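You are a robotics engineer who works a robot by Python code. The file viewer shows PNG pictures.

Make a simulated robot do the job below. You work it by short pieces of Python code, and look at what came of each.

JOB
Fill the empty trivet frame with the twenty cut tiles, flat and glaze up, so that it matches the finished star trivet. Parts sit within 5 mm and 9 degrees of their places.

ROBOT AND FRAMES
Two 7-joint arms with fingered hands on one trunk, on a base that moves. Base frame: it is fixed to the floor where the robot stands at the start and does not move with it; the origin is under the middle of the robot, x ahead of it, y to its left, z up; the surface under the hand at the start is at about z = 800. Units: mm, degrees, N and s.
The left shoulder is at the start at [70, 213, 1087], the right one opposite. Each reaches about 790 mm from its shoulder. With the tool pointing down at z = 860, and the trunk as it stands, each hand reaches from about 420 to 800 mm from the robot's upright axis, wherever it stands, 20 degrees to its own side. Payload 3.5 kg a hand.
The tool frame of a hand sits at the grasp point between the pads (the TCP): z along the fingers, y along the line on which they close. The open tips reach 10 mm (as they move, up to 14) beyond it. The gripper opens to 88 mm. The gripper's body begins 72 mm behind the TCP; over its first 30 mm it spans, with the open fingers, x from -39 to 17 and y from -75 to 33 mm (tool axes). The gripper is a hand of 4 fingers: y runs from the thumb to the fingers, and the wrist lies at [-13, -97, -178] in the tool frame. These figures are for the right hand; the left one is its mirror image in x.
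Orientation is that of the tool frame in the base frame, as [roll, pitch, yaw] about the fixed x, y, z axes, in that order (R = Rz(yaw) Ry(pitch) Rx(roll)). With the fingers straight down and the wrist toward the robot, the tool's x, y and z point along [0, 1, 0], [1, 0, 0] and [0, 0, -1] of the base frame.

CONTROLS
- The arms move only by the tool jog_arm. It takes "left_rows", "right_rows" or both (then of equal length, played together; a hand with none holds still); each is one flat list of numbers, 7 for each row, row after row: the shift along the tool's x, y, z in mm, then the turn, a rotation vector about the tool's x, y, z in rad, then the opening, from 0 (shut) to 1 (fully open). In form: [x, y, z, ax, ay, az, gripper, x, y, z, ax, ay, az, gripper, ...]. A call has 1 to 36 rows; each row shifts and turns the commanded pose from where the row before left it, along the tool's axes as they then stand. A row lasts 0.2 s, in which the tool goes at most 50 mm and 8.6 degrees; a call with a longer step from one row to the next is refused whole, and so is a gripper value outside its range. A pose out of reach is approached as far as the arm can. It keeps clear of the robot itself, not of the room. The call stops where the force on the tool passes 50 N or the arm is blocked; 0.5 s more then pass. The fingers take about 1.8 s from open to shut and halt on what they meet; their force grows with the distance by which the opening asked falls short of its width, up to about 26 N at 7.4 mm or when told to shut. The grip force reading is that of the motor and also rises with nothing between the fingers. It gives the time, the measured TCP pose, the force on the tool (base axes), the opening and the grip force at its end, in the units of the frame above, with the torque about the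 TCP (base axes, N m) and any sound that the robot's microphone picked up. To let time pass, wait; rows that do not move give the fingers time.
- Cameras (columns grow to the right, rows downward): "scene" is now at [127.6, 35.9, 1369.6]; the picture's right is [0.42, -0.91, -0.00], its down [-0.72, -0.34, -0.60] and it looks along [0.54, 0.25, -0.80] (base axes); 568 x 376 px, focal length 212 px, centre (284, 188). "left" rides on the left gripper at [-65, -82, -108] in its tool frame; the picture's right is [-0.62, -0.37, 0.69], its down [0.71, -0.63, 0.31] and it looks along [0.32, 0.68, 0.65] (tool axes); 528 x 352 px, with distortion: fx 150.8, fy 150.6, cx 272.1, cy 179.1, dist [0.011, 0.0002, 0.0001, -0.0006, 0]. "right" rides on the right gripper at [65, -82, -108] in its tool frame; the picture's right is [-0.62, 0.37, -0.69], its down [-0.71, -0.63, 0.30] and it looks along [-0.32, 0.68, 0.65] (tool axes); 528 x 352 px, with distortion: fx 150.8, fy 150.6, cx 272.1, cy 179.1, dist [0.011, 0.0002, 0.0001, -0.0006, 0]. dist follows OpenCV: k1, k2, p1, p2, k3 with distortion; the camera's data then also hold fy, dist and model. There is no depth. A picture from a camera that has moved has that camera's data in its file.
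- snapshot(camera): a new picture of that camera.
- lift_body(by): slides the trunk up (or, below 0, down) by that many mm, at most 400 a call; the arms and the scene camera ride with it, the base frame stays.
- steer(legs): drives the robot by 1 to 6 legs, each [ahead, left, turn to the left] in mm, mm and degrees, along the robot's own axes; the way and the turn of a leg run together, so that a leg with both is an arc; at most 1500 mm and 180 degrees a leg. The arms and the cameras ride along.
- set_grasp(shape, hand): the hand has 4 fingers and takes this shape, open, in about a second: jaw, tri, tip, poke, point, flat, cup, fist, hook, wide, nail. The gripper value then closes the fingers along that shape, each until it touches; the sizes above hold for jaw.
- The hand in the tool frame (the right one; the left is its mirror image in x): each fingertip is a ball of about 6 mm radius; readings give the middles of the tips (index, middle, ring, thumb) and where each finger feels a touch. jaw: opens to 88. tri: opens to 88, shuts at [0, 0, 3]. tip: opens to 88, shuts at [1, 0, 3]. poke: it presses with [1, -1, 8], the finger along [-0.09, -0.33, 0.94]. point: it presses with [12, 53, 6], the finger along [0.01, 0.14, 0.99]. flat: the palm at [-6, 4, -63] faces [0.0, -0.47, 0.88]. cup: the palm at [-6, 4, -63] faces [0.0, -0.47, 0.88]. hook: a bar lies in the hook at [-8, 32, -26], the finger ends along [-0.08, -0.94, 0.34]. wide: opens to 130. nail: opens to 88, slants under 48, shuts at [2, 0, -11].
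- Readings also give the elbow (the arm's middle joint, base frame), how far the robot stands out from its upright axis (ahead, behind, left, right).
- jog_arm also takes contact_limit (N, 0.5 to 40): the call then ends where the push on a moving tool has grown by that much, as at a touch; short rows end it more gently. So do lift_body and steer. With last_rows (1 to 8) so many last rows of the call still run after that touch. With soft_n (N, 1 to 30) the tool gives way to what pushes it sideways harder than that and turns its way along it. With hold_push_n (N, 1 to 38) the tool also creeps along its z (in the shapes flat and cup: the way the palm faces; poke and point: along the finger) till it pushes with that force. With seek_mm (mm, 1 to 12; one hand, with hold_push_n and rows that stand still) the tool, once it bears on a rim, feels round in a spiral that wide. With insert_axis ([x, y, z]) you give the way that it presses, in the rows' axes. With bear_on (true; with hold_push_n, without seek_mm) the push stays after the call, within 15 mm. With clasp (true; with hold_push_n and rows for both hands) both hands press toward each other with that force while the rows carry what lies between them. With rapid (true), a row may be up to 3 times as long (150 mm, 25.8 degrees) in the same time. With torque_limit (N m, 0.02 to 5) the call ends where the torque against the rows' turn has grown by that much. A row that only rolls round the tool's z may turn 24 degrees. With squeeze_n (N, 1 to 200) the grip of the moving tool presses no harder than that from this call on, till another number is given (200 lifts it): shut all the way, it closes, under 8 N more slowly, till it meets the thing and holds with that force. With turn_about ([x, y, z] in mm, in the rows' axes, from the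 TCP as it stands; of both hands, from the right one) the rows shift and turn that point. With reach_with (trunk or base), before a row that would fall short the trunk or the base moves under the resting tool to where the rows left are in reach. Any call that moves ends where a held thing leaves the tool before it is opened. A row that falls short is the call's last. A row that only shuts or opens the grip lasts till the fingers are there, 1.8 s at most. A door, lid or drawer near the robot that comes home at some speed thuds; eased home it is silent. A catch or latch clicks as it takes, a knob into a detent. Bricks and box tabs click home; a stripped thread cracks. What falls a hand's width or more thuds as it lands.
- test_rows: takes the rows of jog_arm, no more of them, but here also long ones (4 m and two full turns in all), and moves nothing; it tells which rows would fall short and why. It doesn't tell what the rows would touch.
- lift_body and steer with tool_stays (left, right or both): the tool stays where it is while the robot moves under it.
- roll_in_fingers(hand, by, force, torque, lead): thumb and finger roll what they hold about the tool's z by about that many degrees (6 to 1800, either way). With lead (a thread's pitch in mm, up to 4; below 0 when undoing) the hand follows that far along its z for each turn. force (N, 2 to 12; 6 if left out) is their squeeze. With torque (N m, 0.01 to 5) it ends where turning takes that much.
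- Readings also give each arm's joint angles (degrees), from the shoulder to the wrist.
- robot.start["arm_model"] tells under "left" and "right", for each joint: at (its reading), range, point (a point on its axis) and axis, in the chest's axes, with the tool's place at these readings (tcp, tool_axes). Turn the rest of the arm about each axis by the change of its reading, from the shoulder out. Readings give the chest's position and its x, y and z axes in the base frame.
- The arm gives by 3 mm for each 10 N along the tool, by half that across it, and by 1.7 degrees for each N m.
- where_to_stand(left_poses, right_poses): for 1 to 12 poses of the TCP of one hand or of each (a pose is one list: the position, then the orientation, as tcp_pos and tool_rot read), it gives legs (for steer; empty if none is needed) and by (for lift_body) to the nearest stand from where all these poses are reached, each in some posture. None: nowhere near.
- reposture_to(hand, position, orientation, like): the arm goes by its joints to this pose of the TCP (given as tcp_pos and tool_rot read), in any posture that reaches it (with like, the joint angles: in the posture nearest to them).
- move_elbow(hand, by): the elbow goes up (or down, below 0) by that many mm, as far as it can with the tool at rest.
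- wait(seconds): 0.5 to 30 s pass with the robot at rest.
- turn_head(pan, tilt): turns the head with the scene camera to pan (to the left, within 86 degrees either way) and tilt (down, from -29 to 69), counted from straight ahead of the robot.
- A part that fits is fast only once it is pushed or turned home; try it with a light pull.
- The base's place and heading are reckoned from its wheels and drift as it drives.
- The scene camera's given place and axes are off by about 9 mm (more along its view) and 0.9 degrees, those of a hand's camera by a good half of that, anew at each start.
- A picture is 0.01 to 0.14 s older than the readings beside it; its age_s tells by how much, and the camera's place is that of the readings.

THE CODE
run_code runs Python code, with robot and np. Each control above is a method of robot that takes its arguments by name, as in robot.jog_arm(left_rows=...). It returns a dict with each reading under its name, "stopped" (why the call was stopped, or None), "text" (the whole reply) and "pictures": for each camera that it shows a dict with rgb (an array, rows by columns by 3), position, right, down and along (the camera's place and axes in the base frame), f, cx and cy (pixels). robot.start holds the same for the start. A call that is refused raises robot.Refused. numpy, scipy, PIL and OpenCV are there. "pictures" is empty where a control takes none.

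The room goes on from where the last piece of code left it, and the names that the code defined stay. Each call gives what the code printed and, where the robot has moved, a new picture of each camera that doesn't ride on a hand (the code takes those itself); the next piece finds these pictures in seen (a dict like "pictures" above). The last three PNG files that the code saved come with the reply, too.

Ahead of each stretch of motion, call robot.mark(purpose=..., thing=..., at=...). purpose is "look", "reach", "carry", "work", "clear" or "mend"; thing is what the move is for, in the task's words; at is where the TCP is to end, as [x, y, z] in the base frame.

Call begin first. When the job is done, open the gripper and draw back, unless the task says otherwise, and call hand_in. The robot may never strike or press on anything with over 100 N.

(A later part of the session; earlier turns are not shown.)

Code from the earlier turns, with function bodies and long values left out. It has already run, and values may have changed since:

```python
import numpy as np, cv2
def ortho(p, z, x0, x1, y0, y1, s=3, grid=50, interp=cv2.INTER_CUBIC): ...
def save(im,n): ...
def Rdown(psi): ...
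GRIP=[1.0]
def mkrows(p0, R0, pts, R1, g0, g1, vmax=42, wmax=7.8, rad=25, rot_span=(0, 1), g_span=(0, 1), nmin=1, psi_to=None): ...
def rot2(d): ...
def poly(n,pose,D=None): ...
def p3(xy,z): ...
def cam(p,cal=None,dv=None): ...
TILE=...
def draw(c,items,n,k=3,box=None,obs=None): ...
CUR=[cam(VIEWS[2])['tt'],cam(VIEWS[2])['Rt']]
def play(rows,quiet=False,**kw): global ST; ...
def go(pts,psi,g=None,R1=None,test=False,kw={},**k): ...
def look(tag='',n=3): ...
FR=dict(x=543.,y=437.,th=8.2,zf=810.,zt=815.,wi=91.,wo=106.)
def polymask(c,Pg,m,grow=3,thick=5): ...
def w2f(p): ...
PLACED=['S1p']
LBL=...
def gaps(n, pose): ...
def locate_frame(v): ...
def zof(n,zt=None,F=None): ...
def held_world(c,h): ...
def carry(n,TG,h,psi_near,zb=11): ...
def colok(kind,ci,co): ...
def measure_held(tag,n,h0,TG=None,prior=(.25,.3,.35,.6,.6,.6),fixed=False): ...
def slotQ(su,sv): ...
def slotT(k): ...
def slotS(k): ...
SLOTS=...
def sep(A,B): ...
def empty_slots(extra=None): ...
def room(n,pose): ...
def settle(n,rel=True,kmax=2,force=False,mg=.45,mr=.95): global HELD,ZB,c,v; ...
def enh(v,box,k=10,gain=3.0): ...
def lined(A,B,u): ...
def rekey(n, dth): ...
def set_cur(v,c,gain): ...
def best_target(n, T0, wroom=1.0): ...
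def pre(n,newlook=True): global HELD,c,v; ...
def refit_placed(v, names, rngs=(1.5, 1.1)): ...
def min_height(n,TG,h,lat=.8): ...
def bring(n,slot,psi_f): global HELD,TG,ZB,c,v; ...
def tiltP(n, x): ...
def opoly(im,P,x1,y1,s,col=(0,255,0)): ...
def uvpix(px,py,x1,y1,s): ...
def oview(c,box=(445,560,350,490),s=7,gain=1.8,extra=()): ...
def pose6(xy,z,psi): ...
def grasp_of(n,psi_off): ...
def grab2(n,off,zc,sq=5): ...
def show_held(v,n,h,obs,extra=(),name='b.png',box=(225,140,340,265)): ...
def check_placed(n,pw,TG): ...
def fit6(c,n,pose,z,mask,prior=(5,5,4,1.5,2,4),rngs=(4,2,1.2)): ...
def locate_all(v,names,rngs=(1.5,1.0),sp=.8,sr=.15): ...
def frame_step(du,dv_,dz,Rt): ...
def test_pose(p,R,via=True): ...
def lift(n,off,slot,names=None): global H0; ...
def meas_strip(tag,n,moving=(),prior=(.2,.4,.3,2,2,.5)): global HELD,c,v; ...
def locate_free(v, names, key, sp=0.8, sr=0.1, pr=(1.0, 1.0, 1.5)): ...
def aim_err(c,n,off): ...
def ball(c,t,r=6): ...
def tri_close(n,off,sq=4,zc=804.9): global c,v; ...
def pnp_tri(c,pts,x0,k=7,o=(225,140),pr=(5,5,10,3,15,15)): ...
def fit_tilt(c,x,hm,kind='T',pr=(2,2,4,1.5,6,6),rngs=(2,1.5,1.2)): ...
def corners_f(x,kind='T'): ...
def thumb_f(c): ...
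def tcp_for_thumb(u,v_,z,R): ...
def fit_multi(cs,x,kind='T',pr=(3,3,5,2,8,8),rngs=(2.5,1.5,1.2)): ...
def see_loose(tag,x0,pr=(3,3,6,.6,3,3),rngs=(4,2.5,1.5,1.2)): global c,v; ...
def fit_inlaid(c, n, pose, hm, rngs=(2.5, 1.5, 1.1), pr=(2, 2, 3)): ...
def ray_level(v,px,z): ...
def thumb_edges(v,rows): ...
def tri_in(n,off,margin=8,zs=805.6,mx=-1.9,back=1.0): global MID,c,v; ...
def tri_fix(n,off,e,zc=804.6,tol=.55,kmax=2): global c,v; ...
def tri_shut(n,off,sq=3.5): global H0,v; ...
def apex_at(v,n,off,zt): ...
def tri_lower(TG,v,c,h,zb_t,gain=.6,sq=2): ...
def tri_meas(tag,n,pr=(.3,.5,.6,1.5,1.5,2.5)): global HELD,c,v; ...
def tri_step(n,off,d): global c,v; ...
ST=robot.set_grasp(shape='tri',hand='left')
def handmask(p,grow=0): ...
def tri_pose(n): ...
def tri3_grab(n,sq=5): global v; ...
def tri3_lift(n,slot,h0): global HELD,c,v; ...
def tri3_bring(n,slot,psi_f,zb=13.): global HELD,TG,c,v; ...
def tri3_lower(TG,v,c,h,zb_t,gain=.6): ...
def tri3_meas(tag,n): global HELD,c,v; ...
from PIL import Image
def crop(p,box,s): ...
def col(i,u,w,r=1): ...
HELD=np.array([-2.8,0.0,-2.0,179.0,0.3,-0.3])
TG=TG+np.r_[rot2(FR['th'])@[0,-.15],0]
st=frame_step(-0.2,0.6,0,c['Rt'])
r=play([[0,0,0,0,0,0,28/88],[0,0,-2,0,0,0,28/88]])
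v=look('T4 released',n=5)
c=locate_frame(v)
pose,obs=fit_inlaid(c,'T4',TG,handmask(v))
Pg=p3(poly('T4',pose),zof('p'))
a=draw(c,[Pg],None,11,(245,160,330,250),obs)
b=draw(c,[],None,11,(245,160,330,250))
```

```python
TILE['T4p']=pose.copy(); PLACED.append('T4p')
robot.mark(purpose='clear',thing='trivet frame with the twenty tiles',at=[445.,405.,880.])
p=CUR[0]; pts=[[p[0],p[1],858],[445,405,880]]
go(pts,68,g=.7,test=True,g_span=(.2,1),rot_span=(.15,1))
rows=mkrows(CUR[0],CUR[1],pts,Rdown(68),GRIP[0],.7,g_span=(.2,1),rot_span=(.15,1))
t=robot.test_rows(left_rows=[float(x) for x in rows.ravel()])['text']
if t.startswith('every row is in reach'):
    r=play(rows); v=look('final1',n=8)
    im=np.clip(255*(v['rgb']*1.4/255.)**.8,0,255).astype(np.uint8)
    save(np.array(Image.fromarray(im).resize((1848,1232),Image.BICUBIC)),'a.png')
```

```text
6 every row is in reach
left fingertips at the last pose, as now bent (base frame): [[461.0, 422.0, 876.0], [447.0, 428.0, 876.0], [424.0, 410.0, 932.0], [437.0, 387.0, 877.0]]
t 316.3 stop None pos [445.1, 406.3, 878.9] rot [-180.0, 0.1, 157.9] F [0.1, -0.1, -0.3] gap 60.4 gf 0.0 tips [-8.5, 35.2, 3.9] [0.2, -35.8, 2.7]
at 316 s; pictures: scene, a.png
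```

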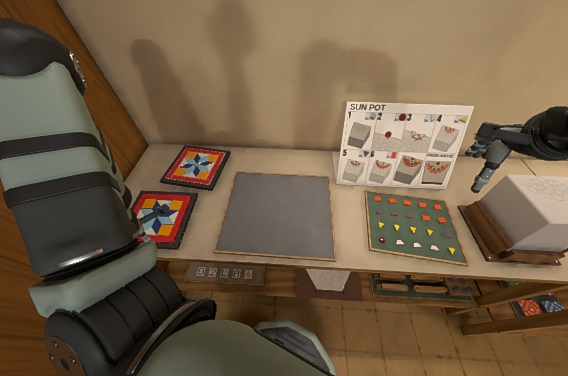

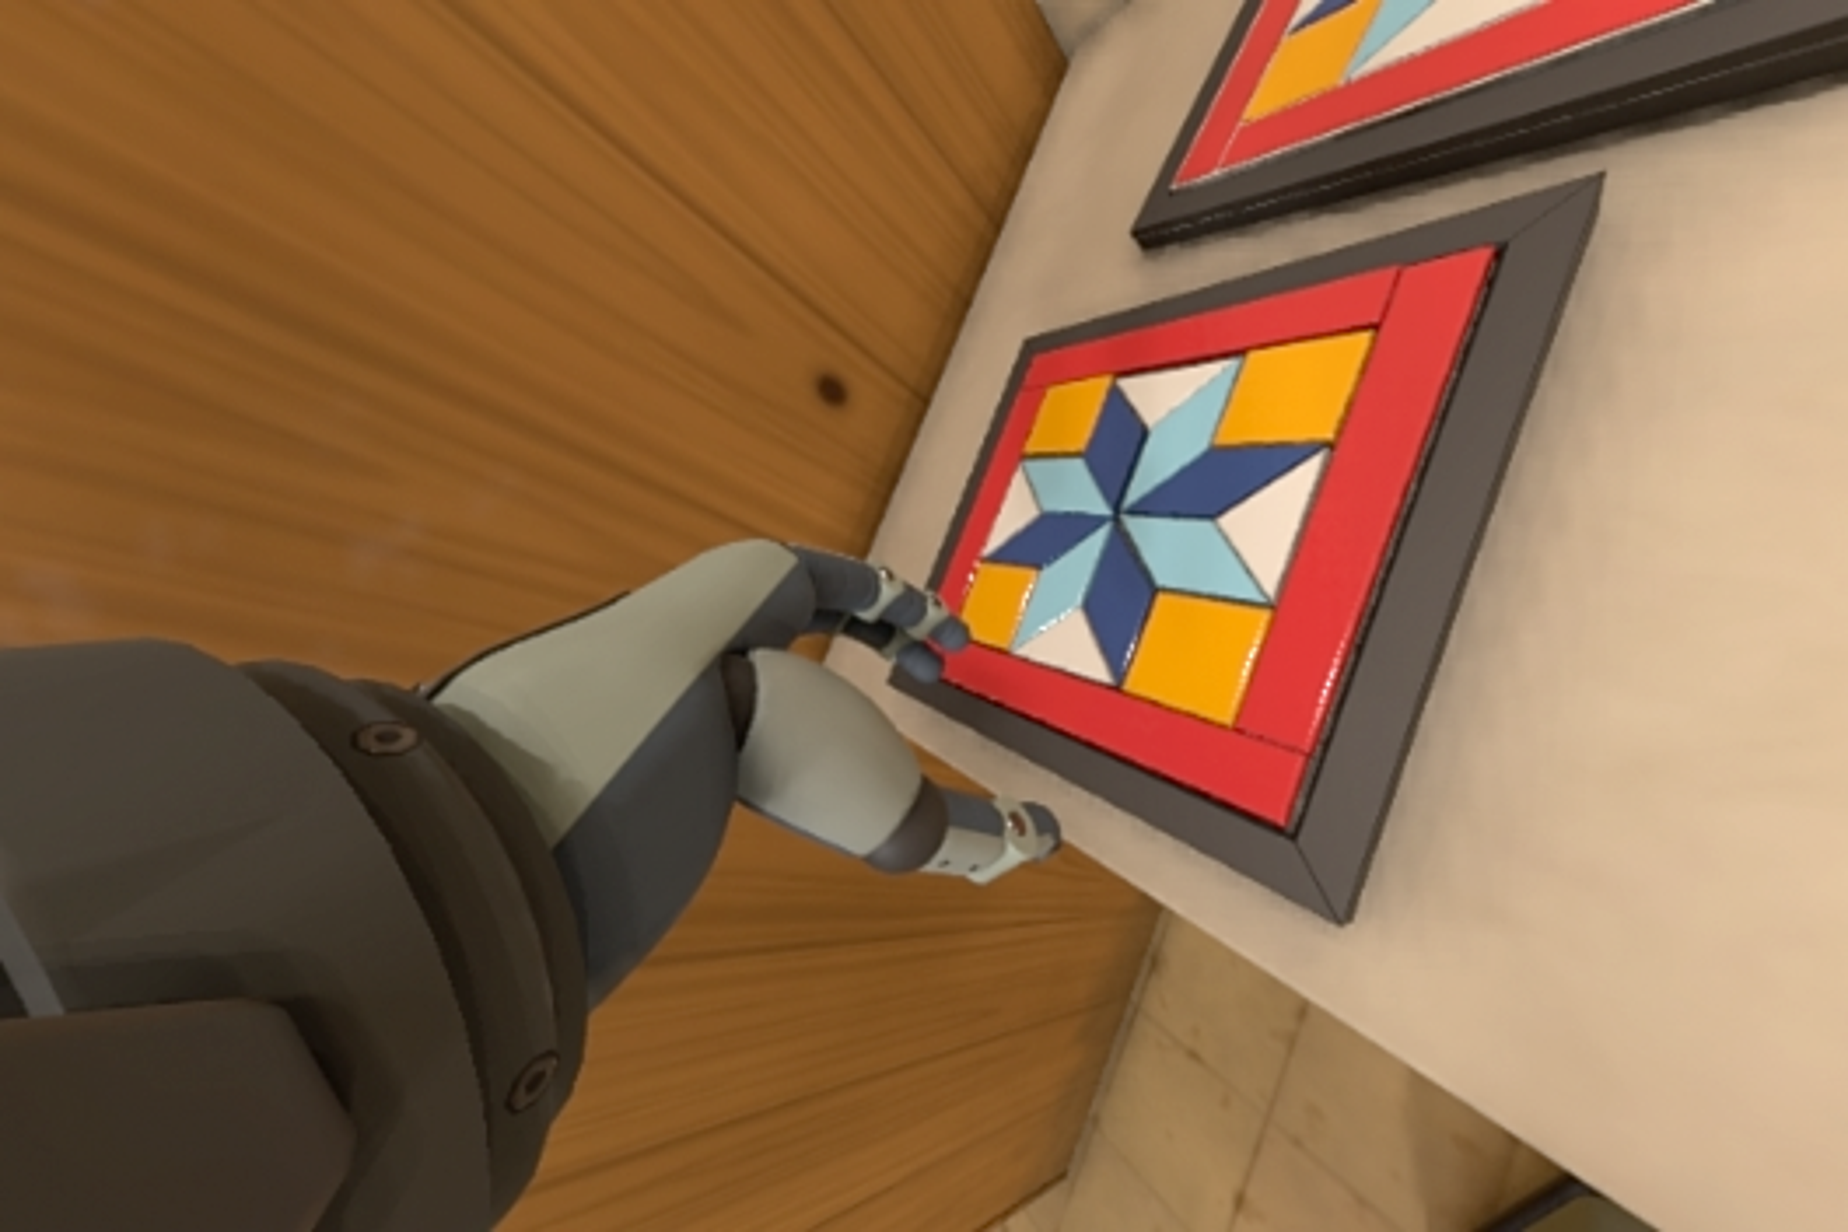

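```python
c=locate_frame(v); hm=handmask(v)
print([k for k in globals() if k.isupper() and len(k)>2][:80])
res={}
for k in PLACED:
    p_,o_=fit_inlaid(c,k,TILE[k],hm,rngs=(2,1.3)); res[k]=p_
    print(k,'model',w2f(TILE[k]).round(1),'now',w2f(p_).round(1),len(o_))
o=oview(c,box=(415,660,320,565),s=4,gain=1.5); print(o.shape); save(o,'a.png')
```

```text
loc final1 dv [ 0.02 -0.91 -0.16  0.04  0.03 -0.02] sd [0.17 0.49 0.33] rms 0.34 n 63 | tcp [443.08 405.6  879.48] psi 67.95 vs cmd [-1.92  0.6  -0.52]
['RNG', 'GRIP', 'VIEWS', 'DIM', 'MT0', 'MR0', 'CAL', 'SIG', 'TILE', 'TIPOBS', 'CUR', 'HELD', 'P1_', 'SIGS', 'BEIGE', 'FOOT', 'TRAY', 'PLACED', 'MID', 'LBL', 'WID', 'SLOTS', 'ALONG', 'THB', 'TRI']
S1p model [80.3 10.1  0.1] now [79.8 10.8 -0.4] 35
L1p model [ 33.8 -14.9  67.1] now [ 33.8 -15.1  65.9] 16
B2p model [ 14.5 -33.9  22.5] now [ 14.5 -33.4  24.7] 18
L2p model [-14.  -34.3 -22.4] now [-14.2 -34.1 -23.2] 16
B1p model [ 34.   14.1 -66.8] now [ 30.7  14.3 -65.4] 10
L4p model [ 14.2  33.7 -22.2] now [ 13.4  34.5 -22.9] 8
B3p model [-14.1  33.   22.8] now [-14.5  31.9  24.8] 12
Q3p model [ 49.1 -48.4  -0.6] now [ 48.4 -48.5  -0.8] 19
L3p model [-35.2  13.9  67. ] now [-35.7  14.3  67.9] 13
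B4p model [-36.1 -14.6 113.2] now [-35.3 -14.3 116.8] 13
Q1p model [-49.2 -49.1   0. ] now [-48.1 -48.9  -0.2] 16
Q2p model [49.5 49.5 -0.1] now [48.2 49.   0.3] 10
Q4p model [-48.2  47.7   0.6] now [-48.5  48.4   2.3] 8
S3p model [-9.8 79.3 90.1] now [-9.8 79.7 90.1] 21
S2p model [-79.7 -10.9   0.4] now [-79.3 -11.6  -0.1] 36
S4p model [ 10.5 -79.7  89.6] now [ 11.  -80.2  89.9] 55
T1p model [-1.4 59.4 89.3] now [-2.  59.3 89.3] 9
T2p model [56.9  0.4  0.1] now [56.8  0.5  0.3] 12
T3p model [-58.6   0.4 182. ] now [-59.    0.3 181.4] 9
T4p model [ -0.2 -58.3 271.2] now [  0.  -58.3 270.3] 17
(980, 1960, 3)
at 316 s; pictures: a.png
```

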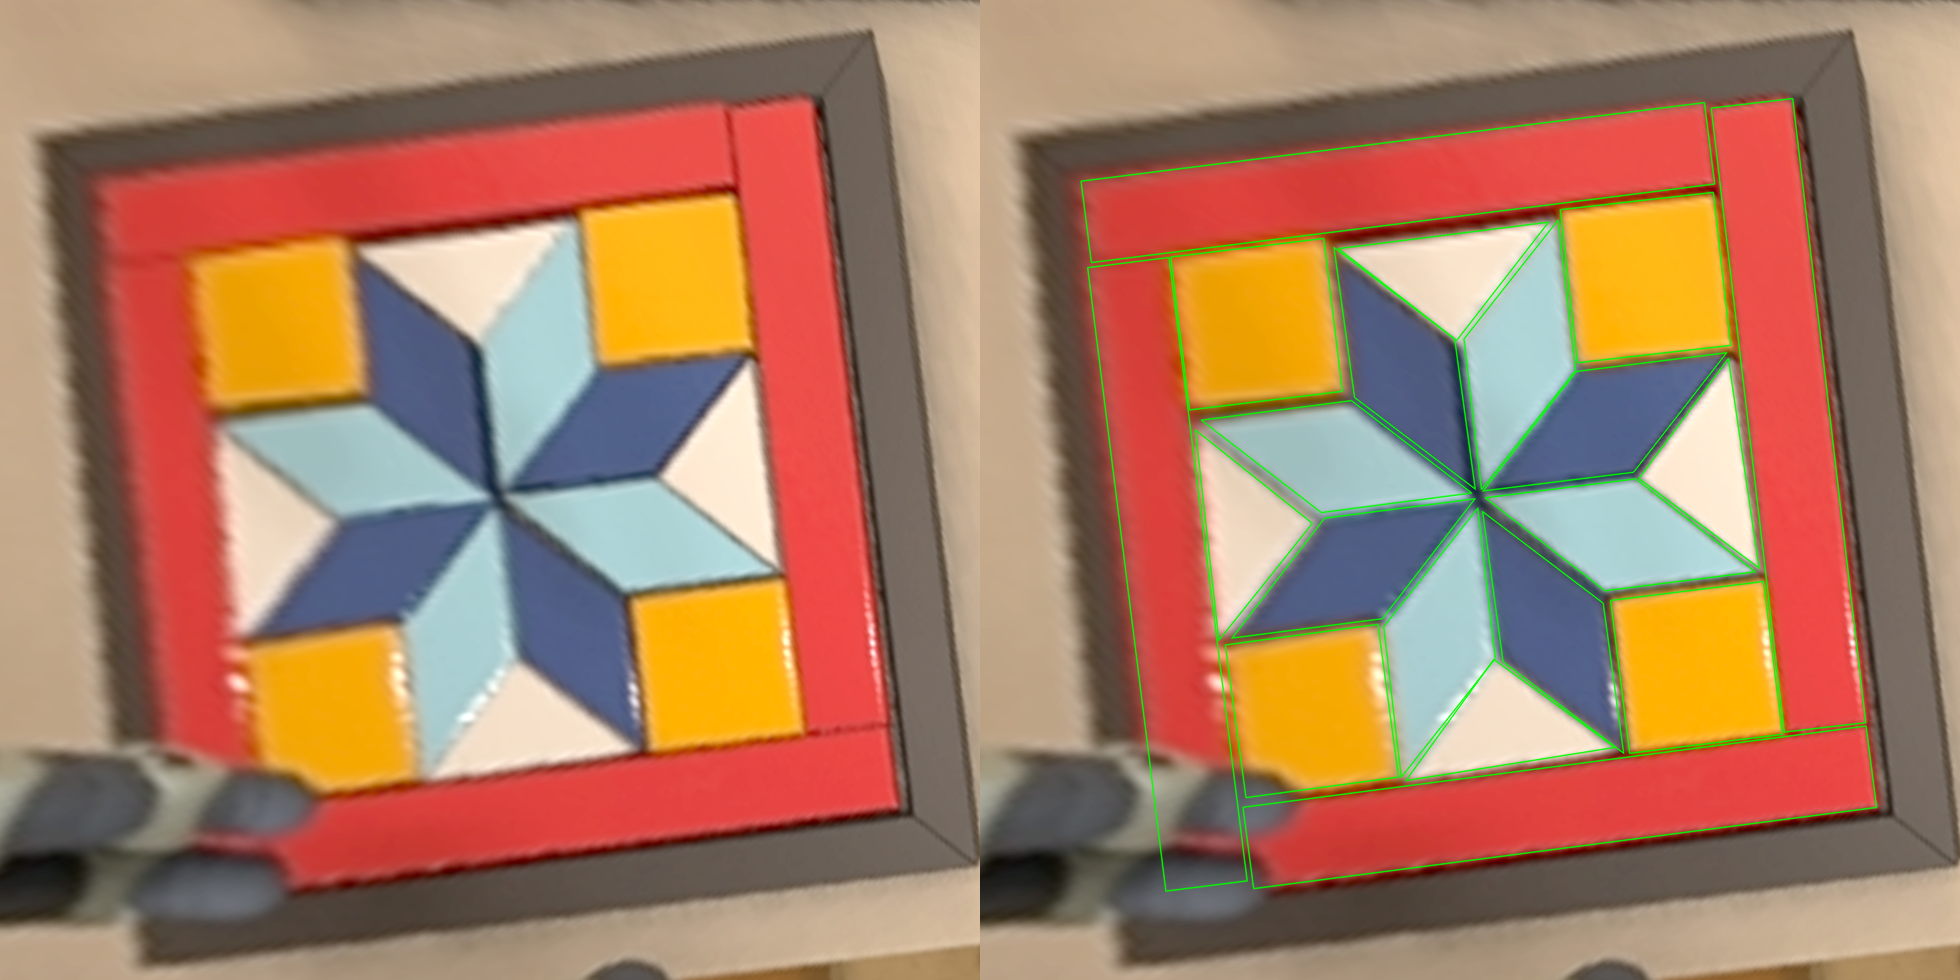

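```python
print(ST['left_elbow'],ST['left_joint angles'],ST.get('stands out'))
robot.mark(purpose='clear',thing='trivet frame with the twenty tiles',at=[440.,345.,955.])
pts=[[440,345,955]]
rows=mkrows(CUR[0],CUR[1],pts,Rdown(40),GRIP[0],1.)
t=robot.test_rows(left_rows=[float(x) for x in rows.ravel()])['text']; print(t)
if t.startswith('every row is in reach'):
    r=play(rows); print(r['left_elbow'],r.get('stands out')); v=look('final2',n=8)
    im=np.clip(255*(v['rgb']*1.4/255.)**.8,0,255).astype(np.uint8)
    save(np.array(Image.fromarray(im).resize((1848,1232),Image.BICUBIC)),'a.png')
    c=cam(v); o1=ortho(c,zof('p'),410,900,290,600,s=3,grid=0); save(np.clip(255*(o1*1.5/255.)**.7,0,255).astype(np.uint8),'b.png')
```

```text
[438.8, 272.4, 1346.4] [143.9, 32.9, -52.8, 138.8, 5.8, 38.2, 30.4] [585.0, 265.0, 587.0, 273.0]
left hand would fall short: row 2, 3, 4, 5 (row 2: joint 4 at its end (1 is at the shoulder); short by 5.0 mm and 1.0 degrees; the last pose is in reach with the trunk moved by -300.0 mm; with reach_with the robot looks for a place from which the rows are in reach)
left fingertips at the last pose, as now bent (base frame): [[474.0, 364.0, 952.0], [464.0, 375.0, 951.0], [423.0, 359.0, 1002.0], [413.0, 324.0, 953.0]]
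at 316 s; pictures: scene
```

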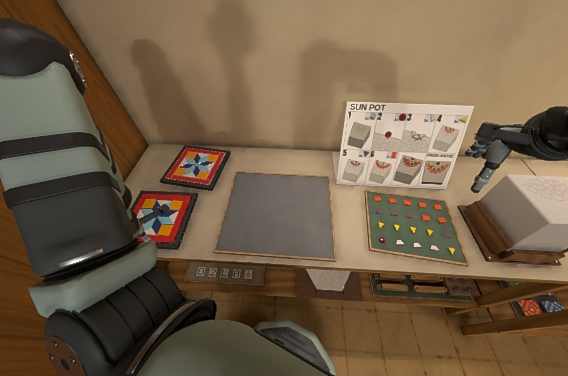

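```python
best=None
for pt,ps in (([470,400,945],68),([490,390,945],68),([510,370,945],68),([530,340,945],68),([550,310,945],68)):
    rows=mkrows(CUR[0],CUR[1],[pt],Rdown(ps),GRIP[0],1.)
    t=robot.test_rows(left_rows=[float(x) for x in rows.ravel()])['text']; print(pt,ps,t[:110])
    if t.startswith('every row is in reach') and best is None: best=(pt,rows)
if best:
    robot.mark(purpose='clear',thing='trivet frame with the twenty tiles',at=[float(x) for x in best[0]])
    r=play(best[1]); print(r['left_elbow'],r.get('stands out')); v=look('final2',n=8)
    im=np.clip(255*(v['rgb']*1.4/255.)**.8,0,255).astype(np.uint8)
    save(np.array(Image.fromarray(im).resize((1848,1232),Image.BICUBIC)),'a.png')
    c=cam(v); o1=ortho(c,zof('p'),410,900,290,600,s=3,grid=0); save(np.clip(255*(o1*1.5/255.)**.7,0,255).astype(np.uint8),'b.png')
```

```text
[470, 400, 945] 68 every row is in reach
left fingertips at the last pose, as now bent (base frame): [[492.0, 432.0, 941.0], [478
[490, 390, 945] 68 every row is in reach
left fingertips at the last pose, as now bent (base frame): [[512.0, 422.0, 941.0], [498
[510, 370, 945] 68 every row is in reach
left fingertips at the last pose, as now bent (base frame): [[532.0, 402.0, 941.0], [518
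[530, 340, 945] 68 every row is in reach
left fingertips at the last pose, as now bent (base frame): [[552.0, 372.0, 941.0], [538
[550, 310, 945] 68 every row is in reach
left fingertips at the last pose, as now bent (base frame): [[572.0, 342.0, 942.0], [558
t 317.7 stop None pos [469.8, 401.1, 945.3] rot [-179.9, 0.0, 158.0] F [-1.0, -0.5, 0.0] gap 79.4 gf 0.0 tips [-6.8, 46.4, 2.7] [-0.1, -50.0, 0.7]
[406.8, 216.5, 1399.7] [585.0, 265.0, 594.0, 274.0]
at 320 s; pictures: scene, a.png, b.png
```

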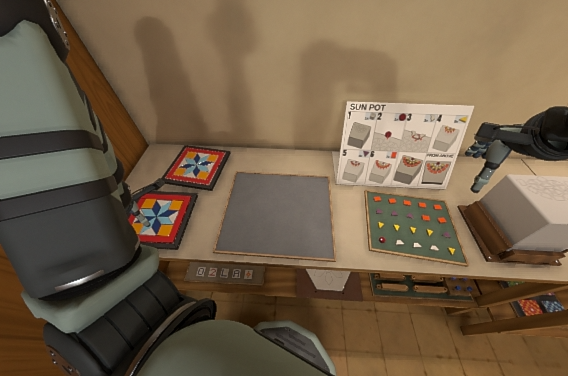

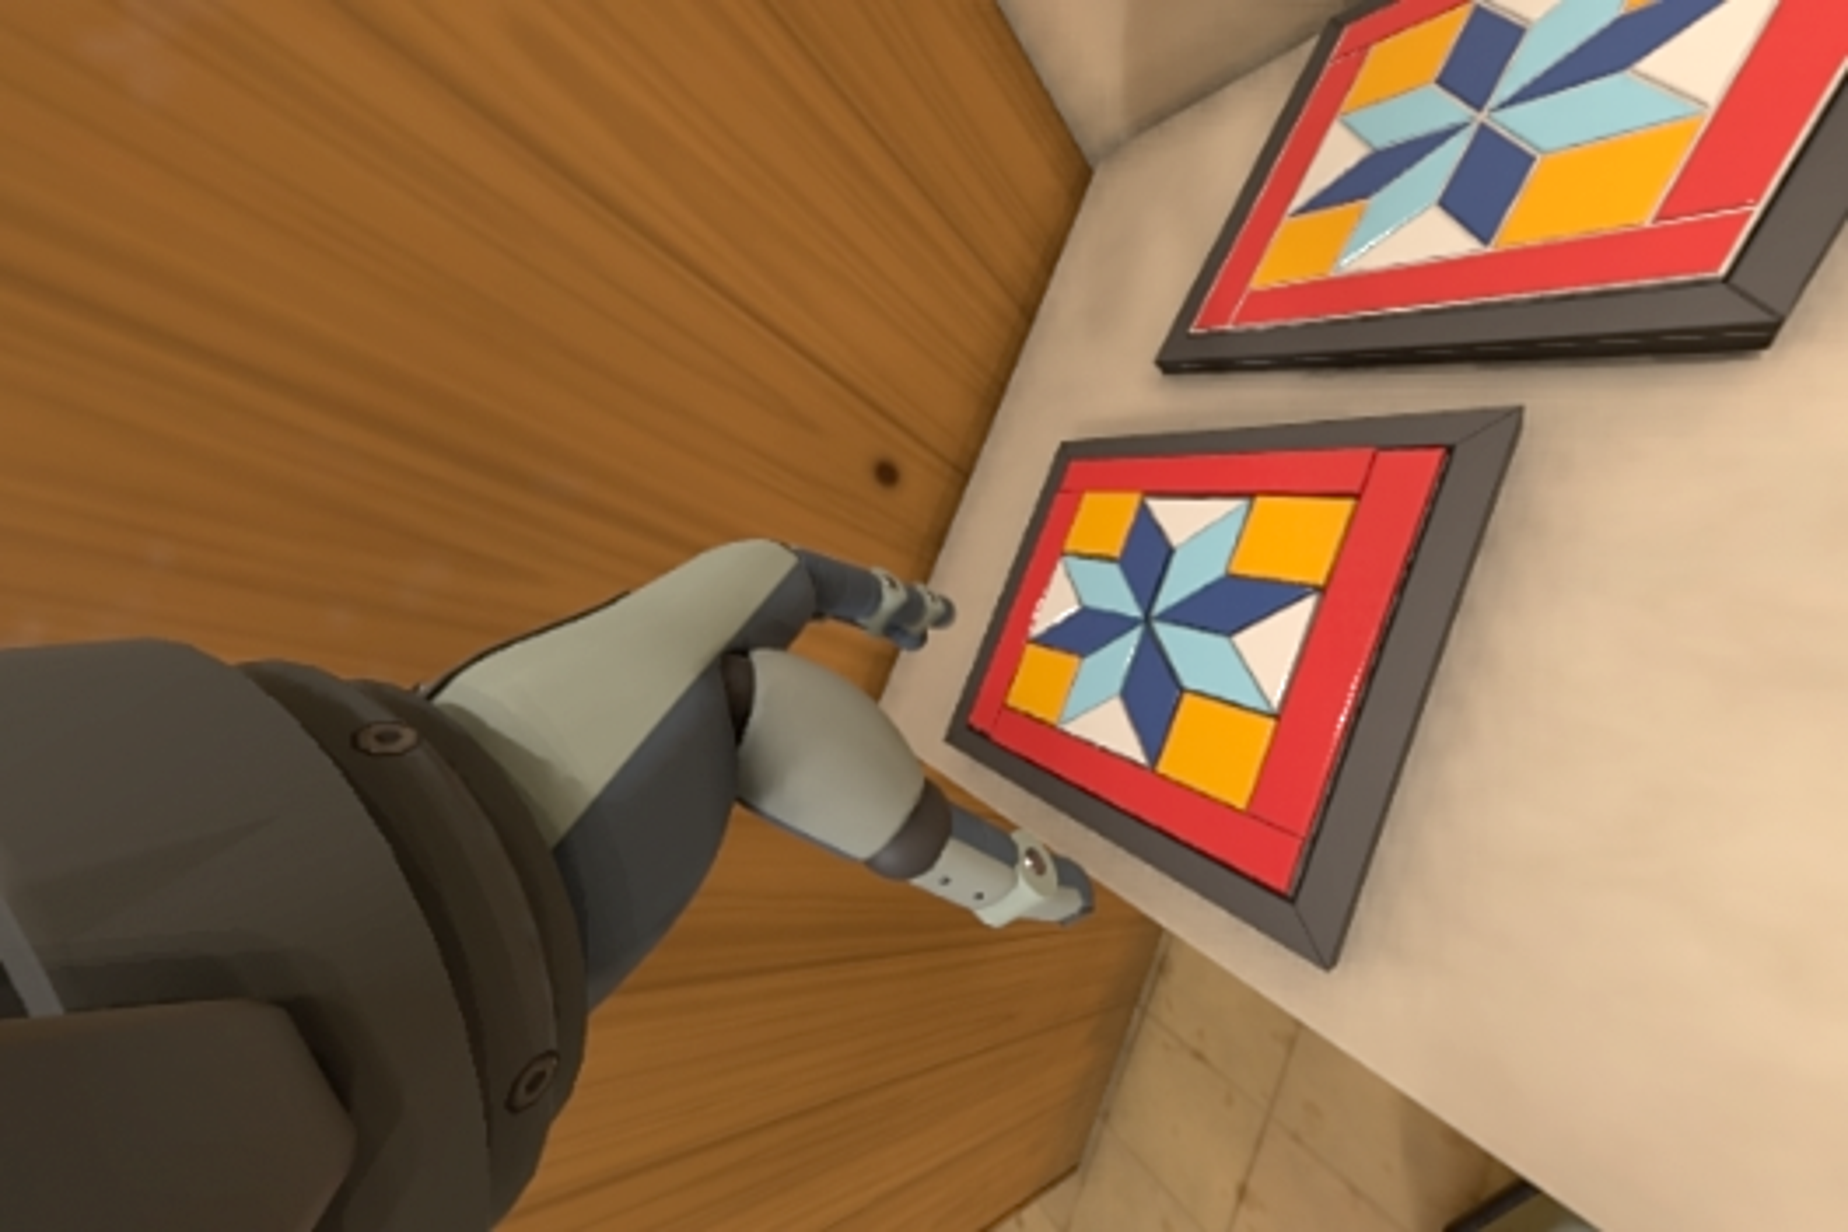

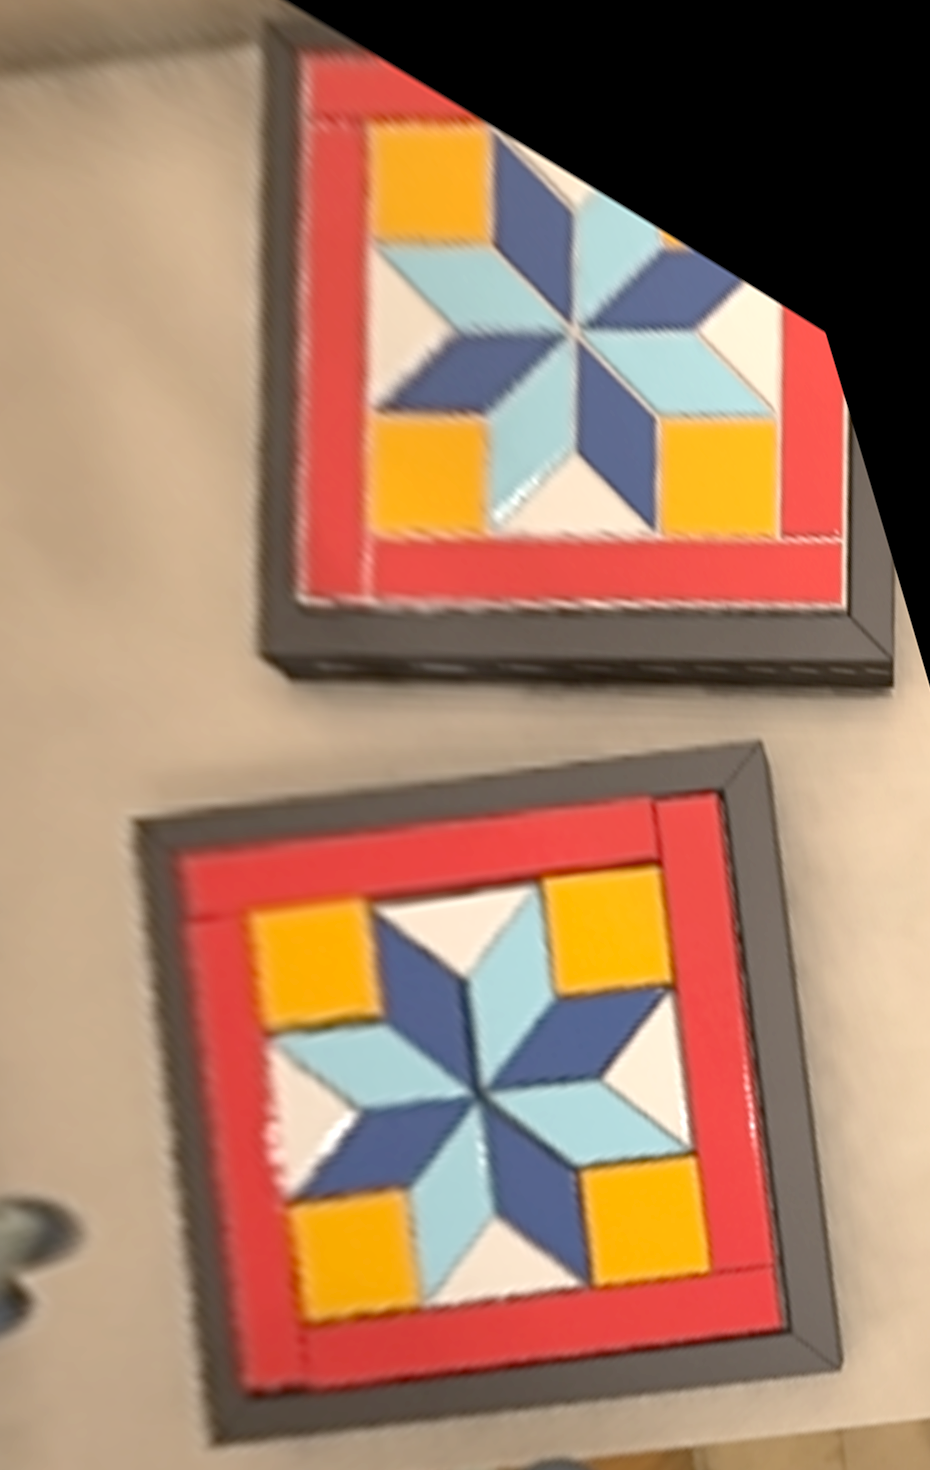

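```python
c=locate_frame(v); o=oview(c,box=(415,660,320,565),s=4,gain=1.5); save(o,'a.png')
print({k:np.round(s,1).tolist() if not isinstance(s,dict) else s for k,s in SLOTS.items()} if isinstance(SLOTS,dict) else SLOTS)
```

```text
loc final2 dv [ 0.52  0.34 -0.32  0.11  0.04  0.04] sd [0.33 0.53 0.29] rms 0.34 n 56 | tcp [469.42 400.33 945.65] psi 68.05 vs cmd [-0.58  0.33  0.65]
{'Bd0': [34.5, 14.3, -67.5], 'Ld1': [14.3, 34.5, -22.5], 'Bd2': [-14.3, 34.5, 22.5], 'Ld3': [-34.5, 14.3, 67.5], 'Bd4': [-34.5, -14.3, 112.5], 'Ld5': [-14.3, -34.5, 157.5], 'Bd6': [14.3, -34.5, 202.5], 'Ld7': [34.5, -14.3, 247.5], 'Tt0': [59.3, 0.0, 0.0], 'Tt1': [0.0, 59.3, 90.0], 'Tt2': [-59.3, 0.0, 180.0], 'Tt3': [-0.0, -59.3, 270.0], 'Ss0': [80.4, 10.6, 0.0], 'Ss1': [-10.6, 80.4, 90.0], 'Ss2': [-80.4, -10.6, 180.0], 'Ss3': [10.6, -80.4, 270.0], 'QFL': [48.8, 48.8, 0.0], 'QFR': [48.8, -48.8, 0.0], 'QNL': [-48.8, 48.8, 0.0], 'QNR': [-48.8, -48.8, 0.0]}
at 320 s; pictures: a.png
```

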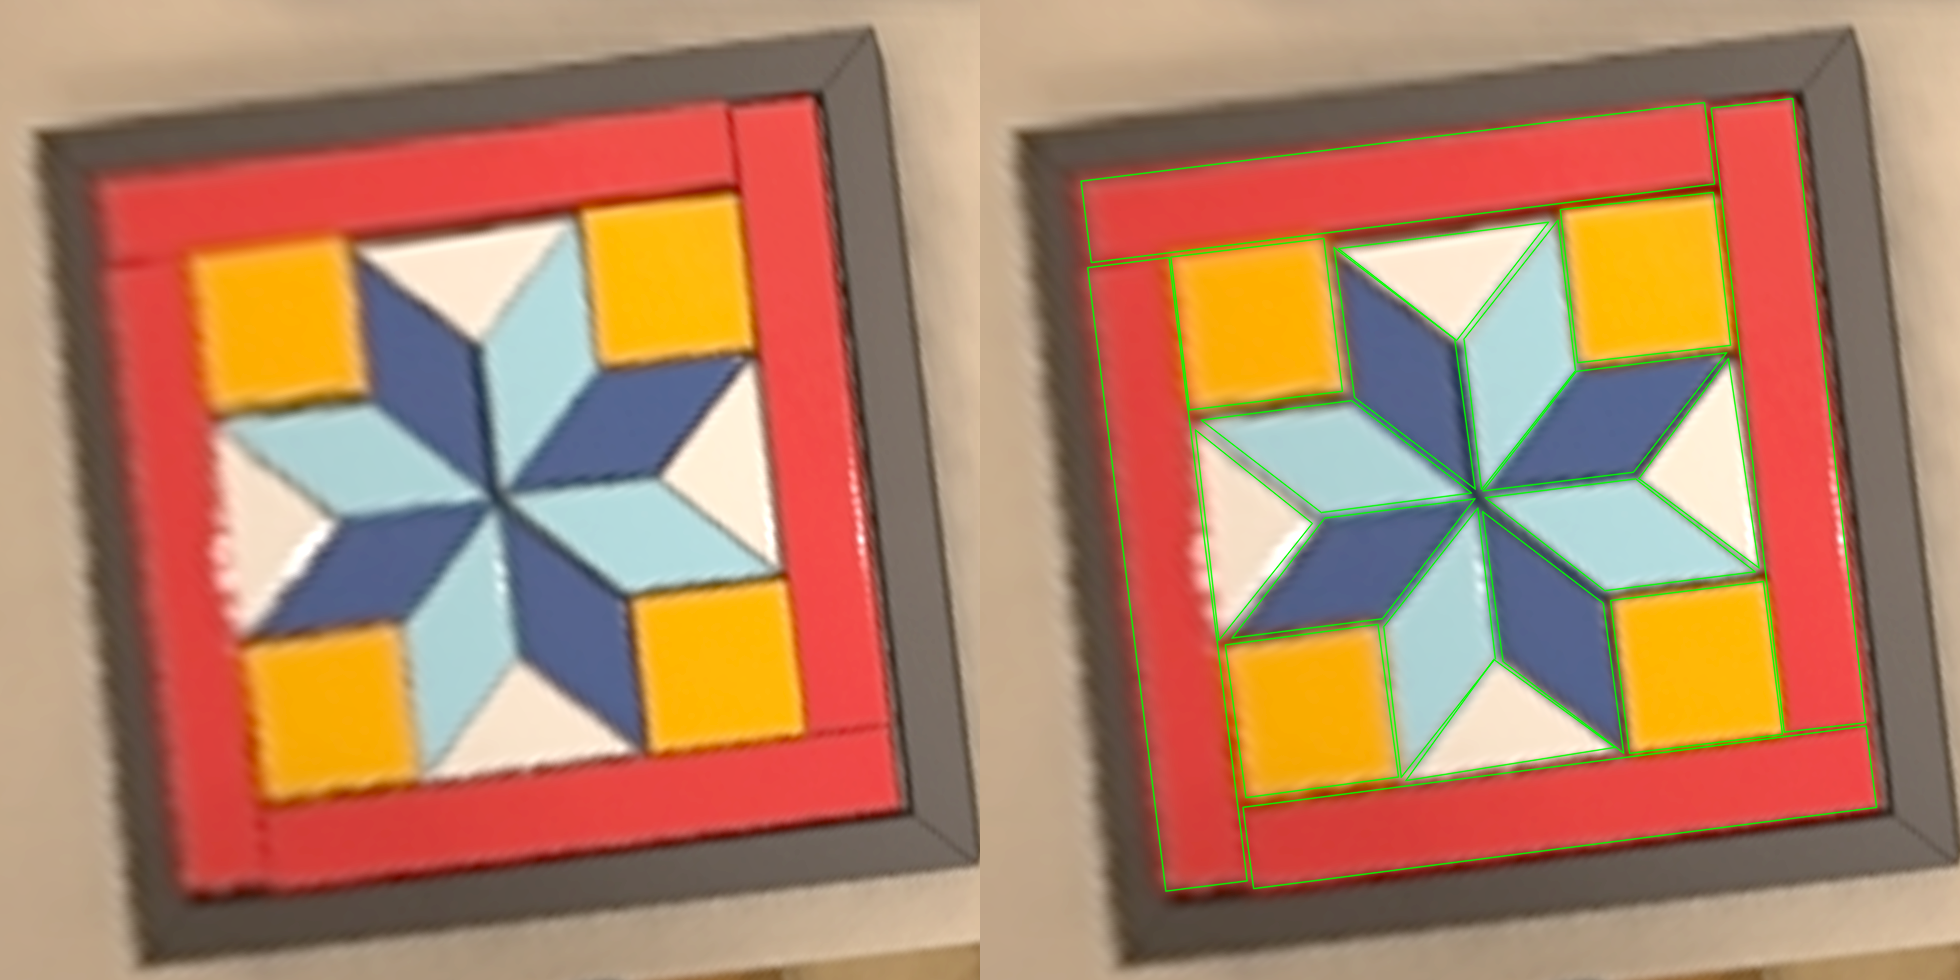

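Request:
hand_in()

```text
Handed in.
```

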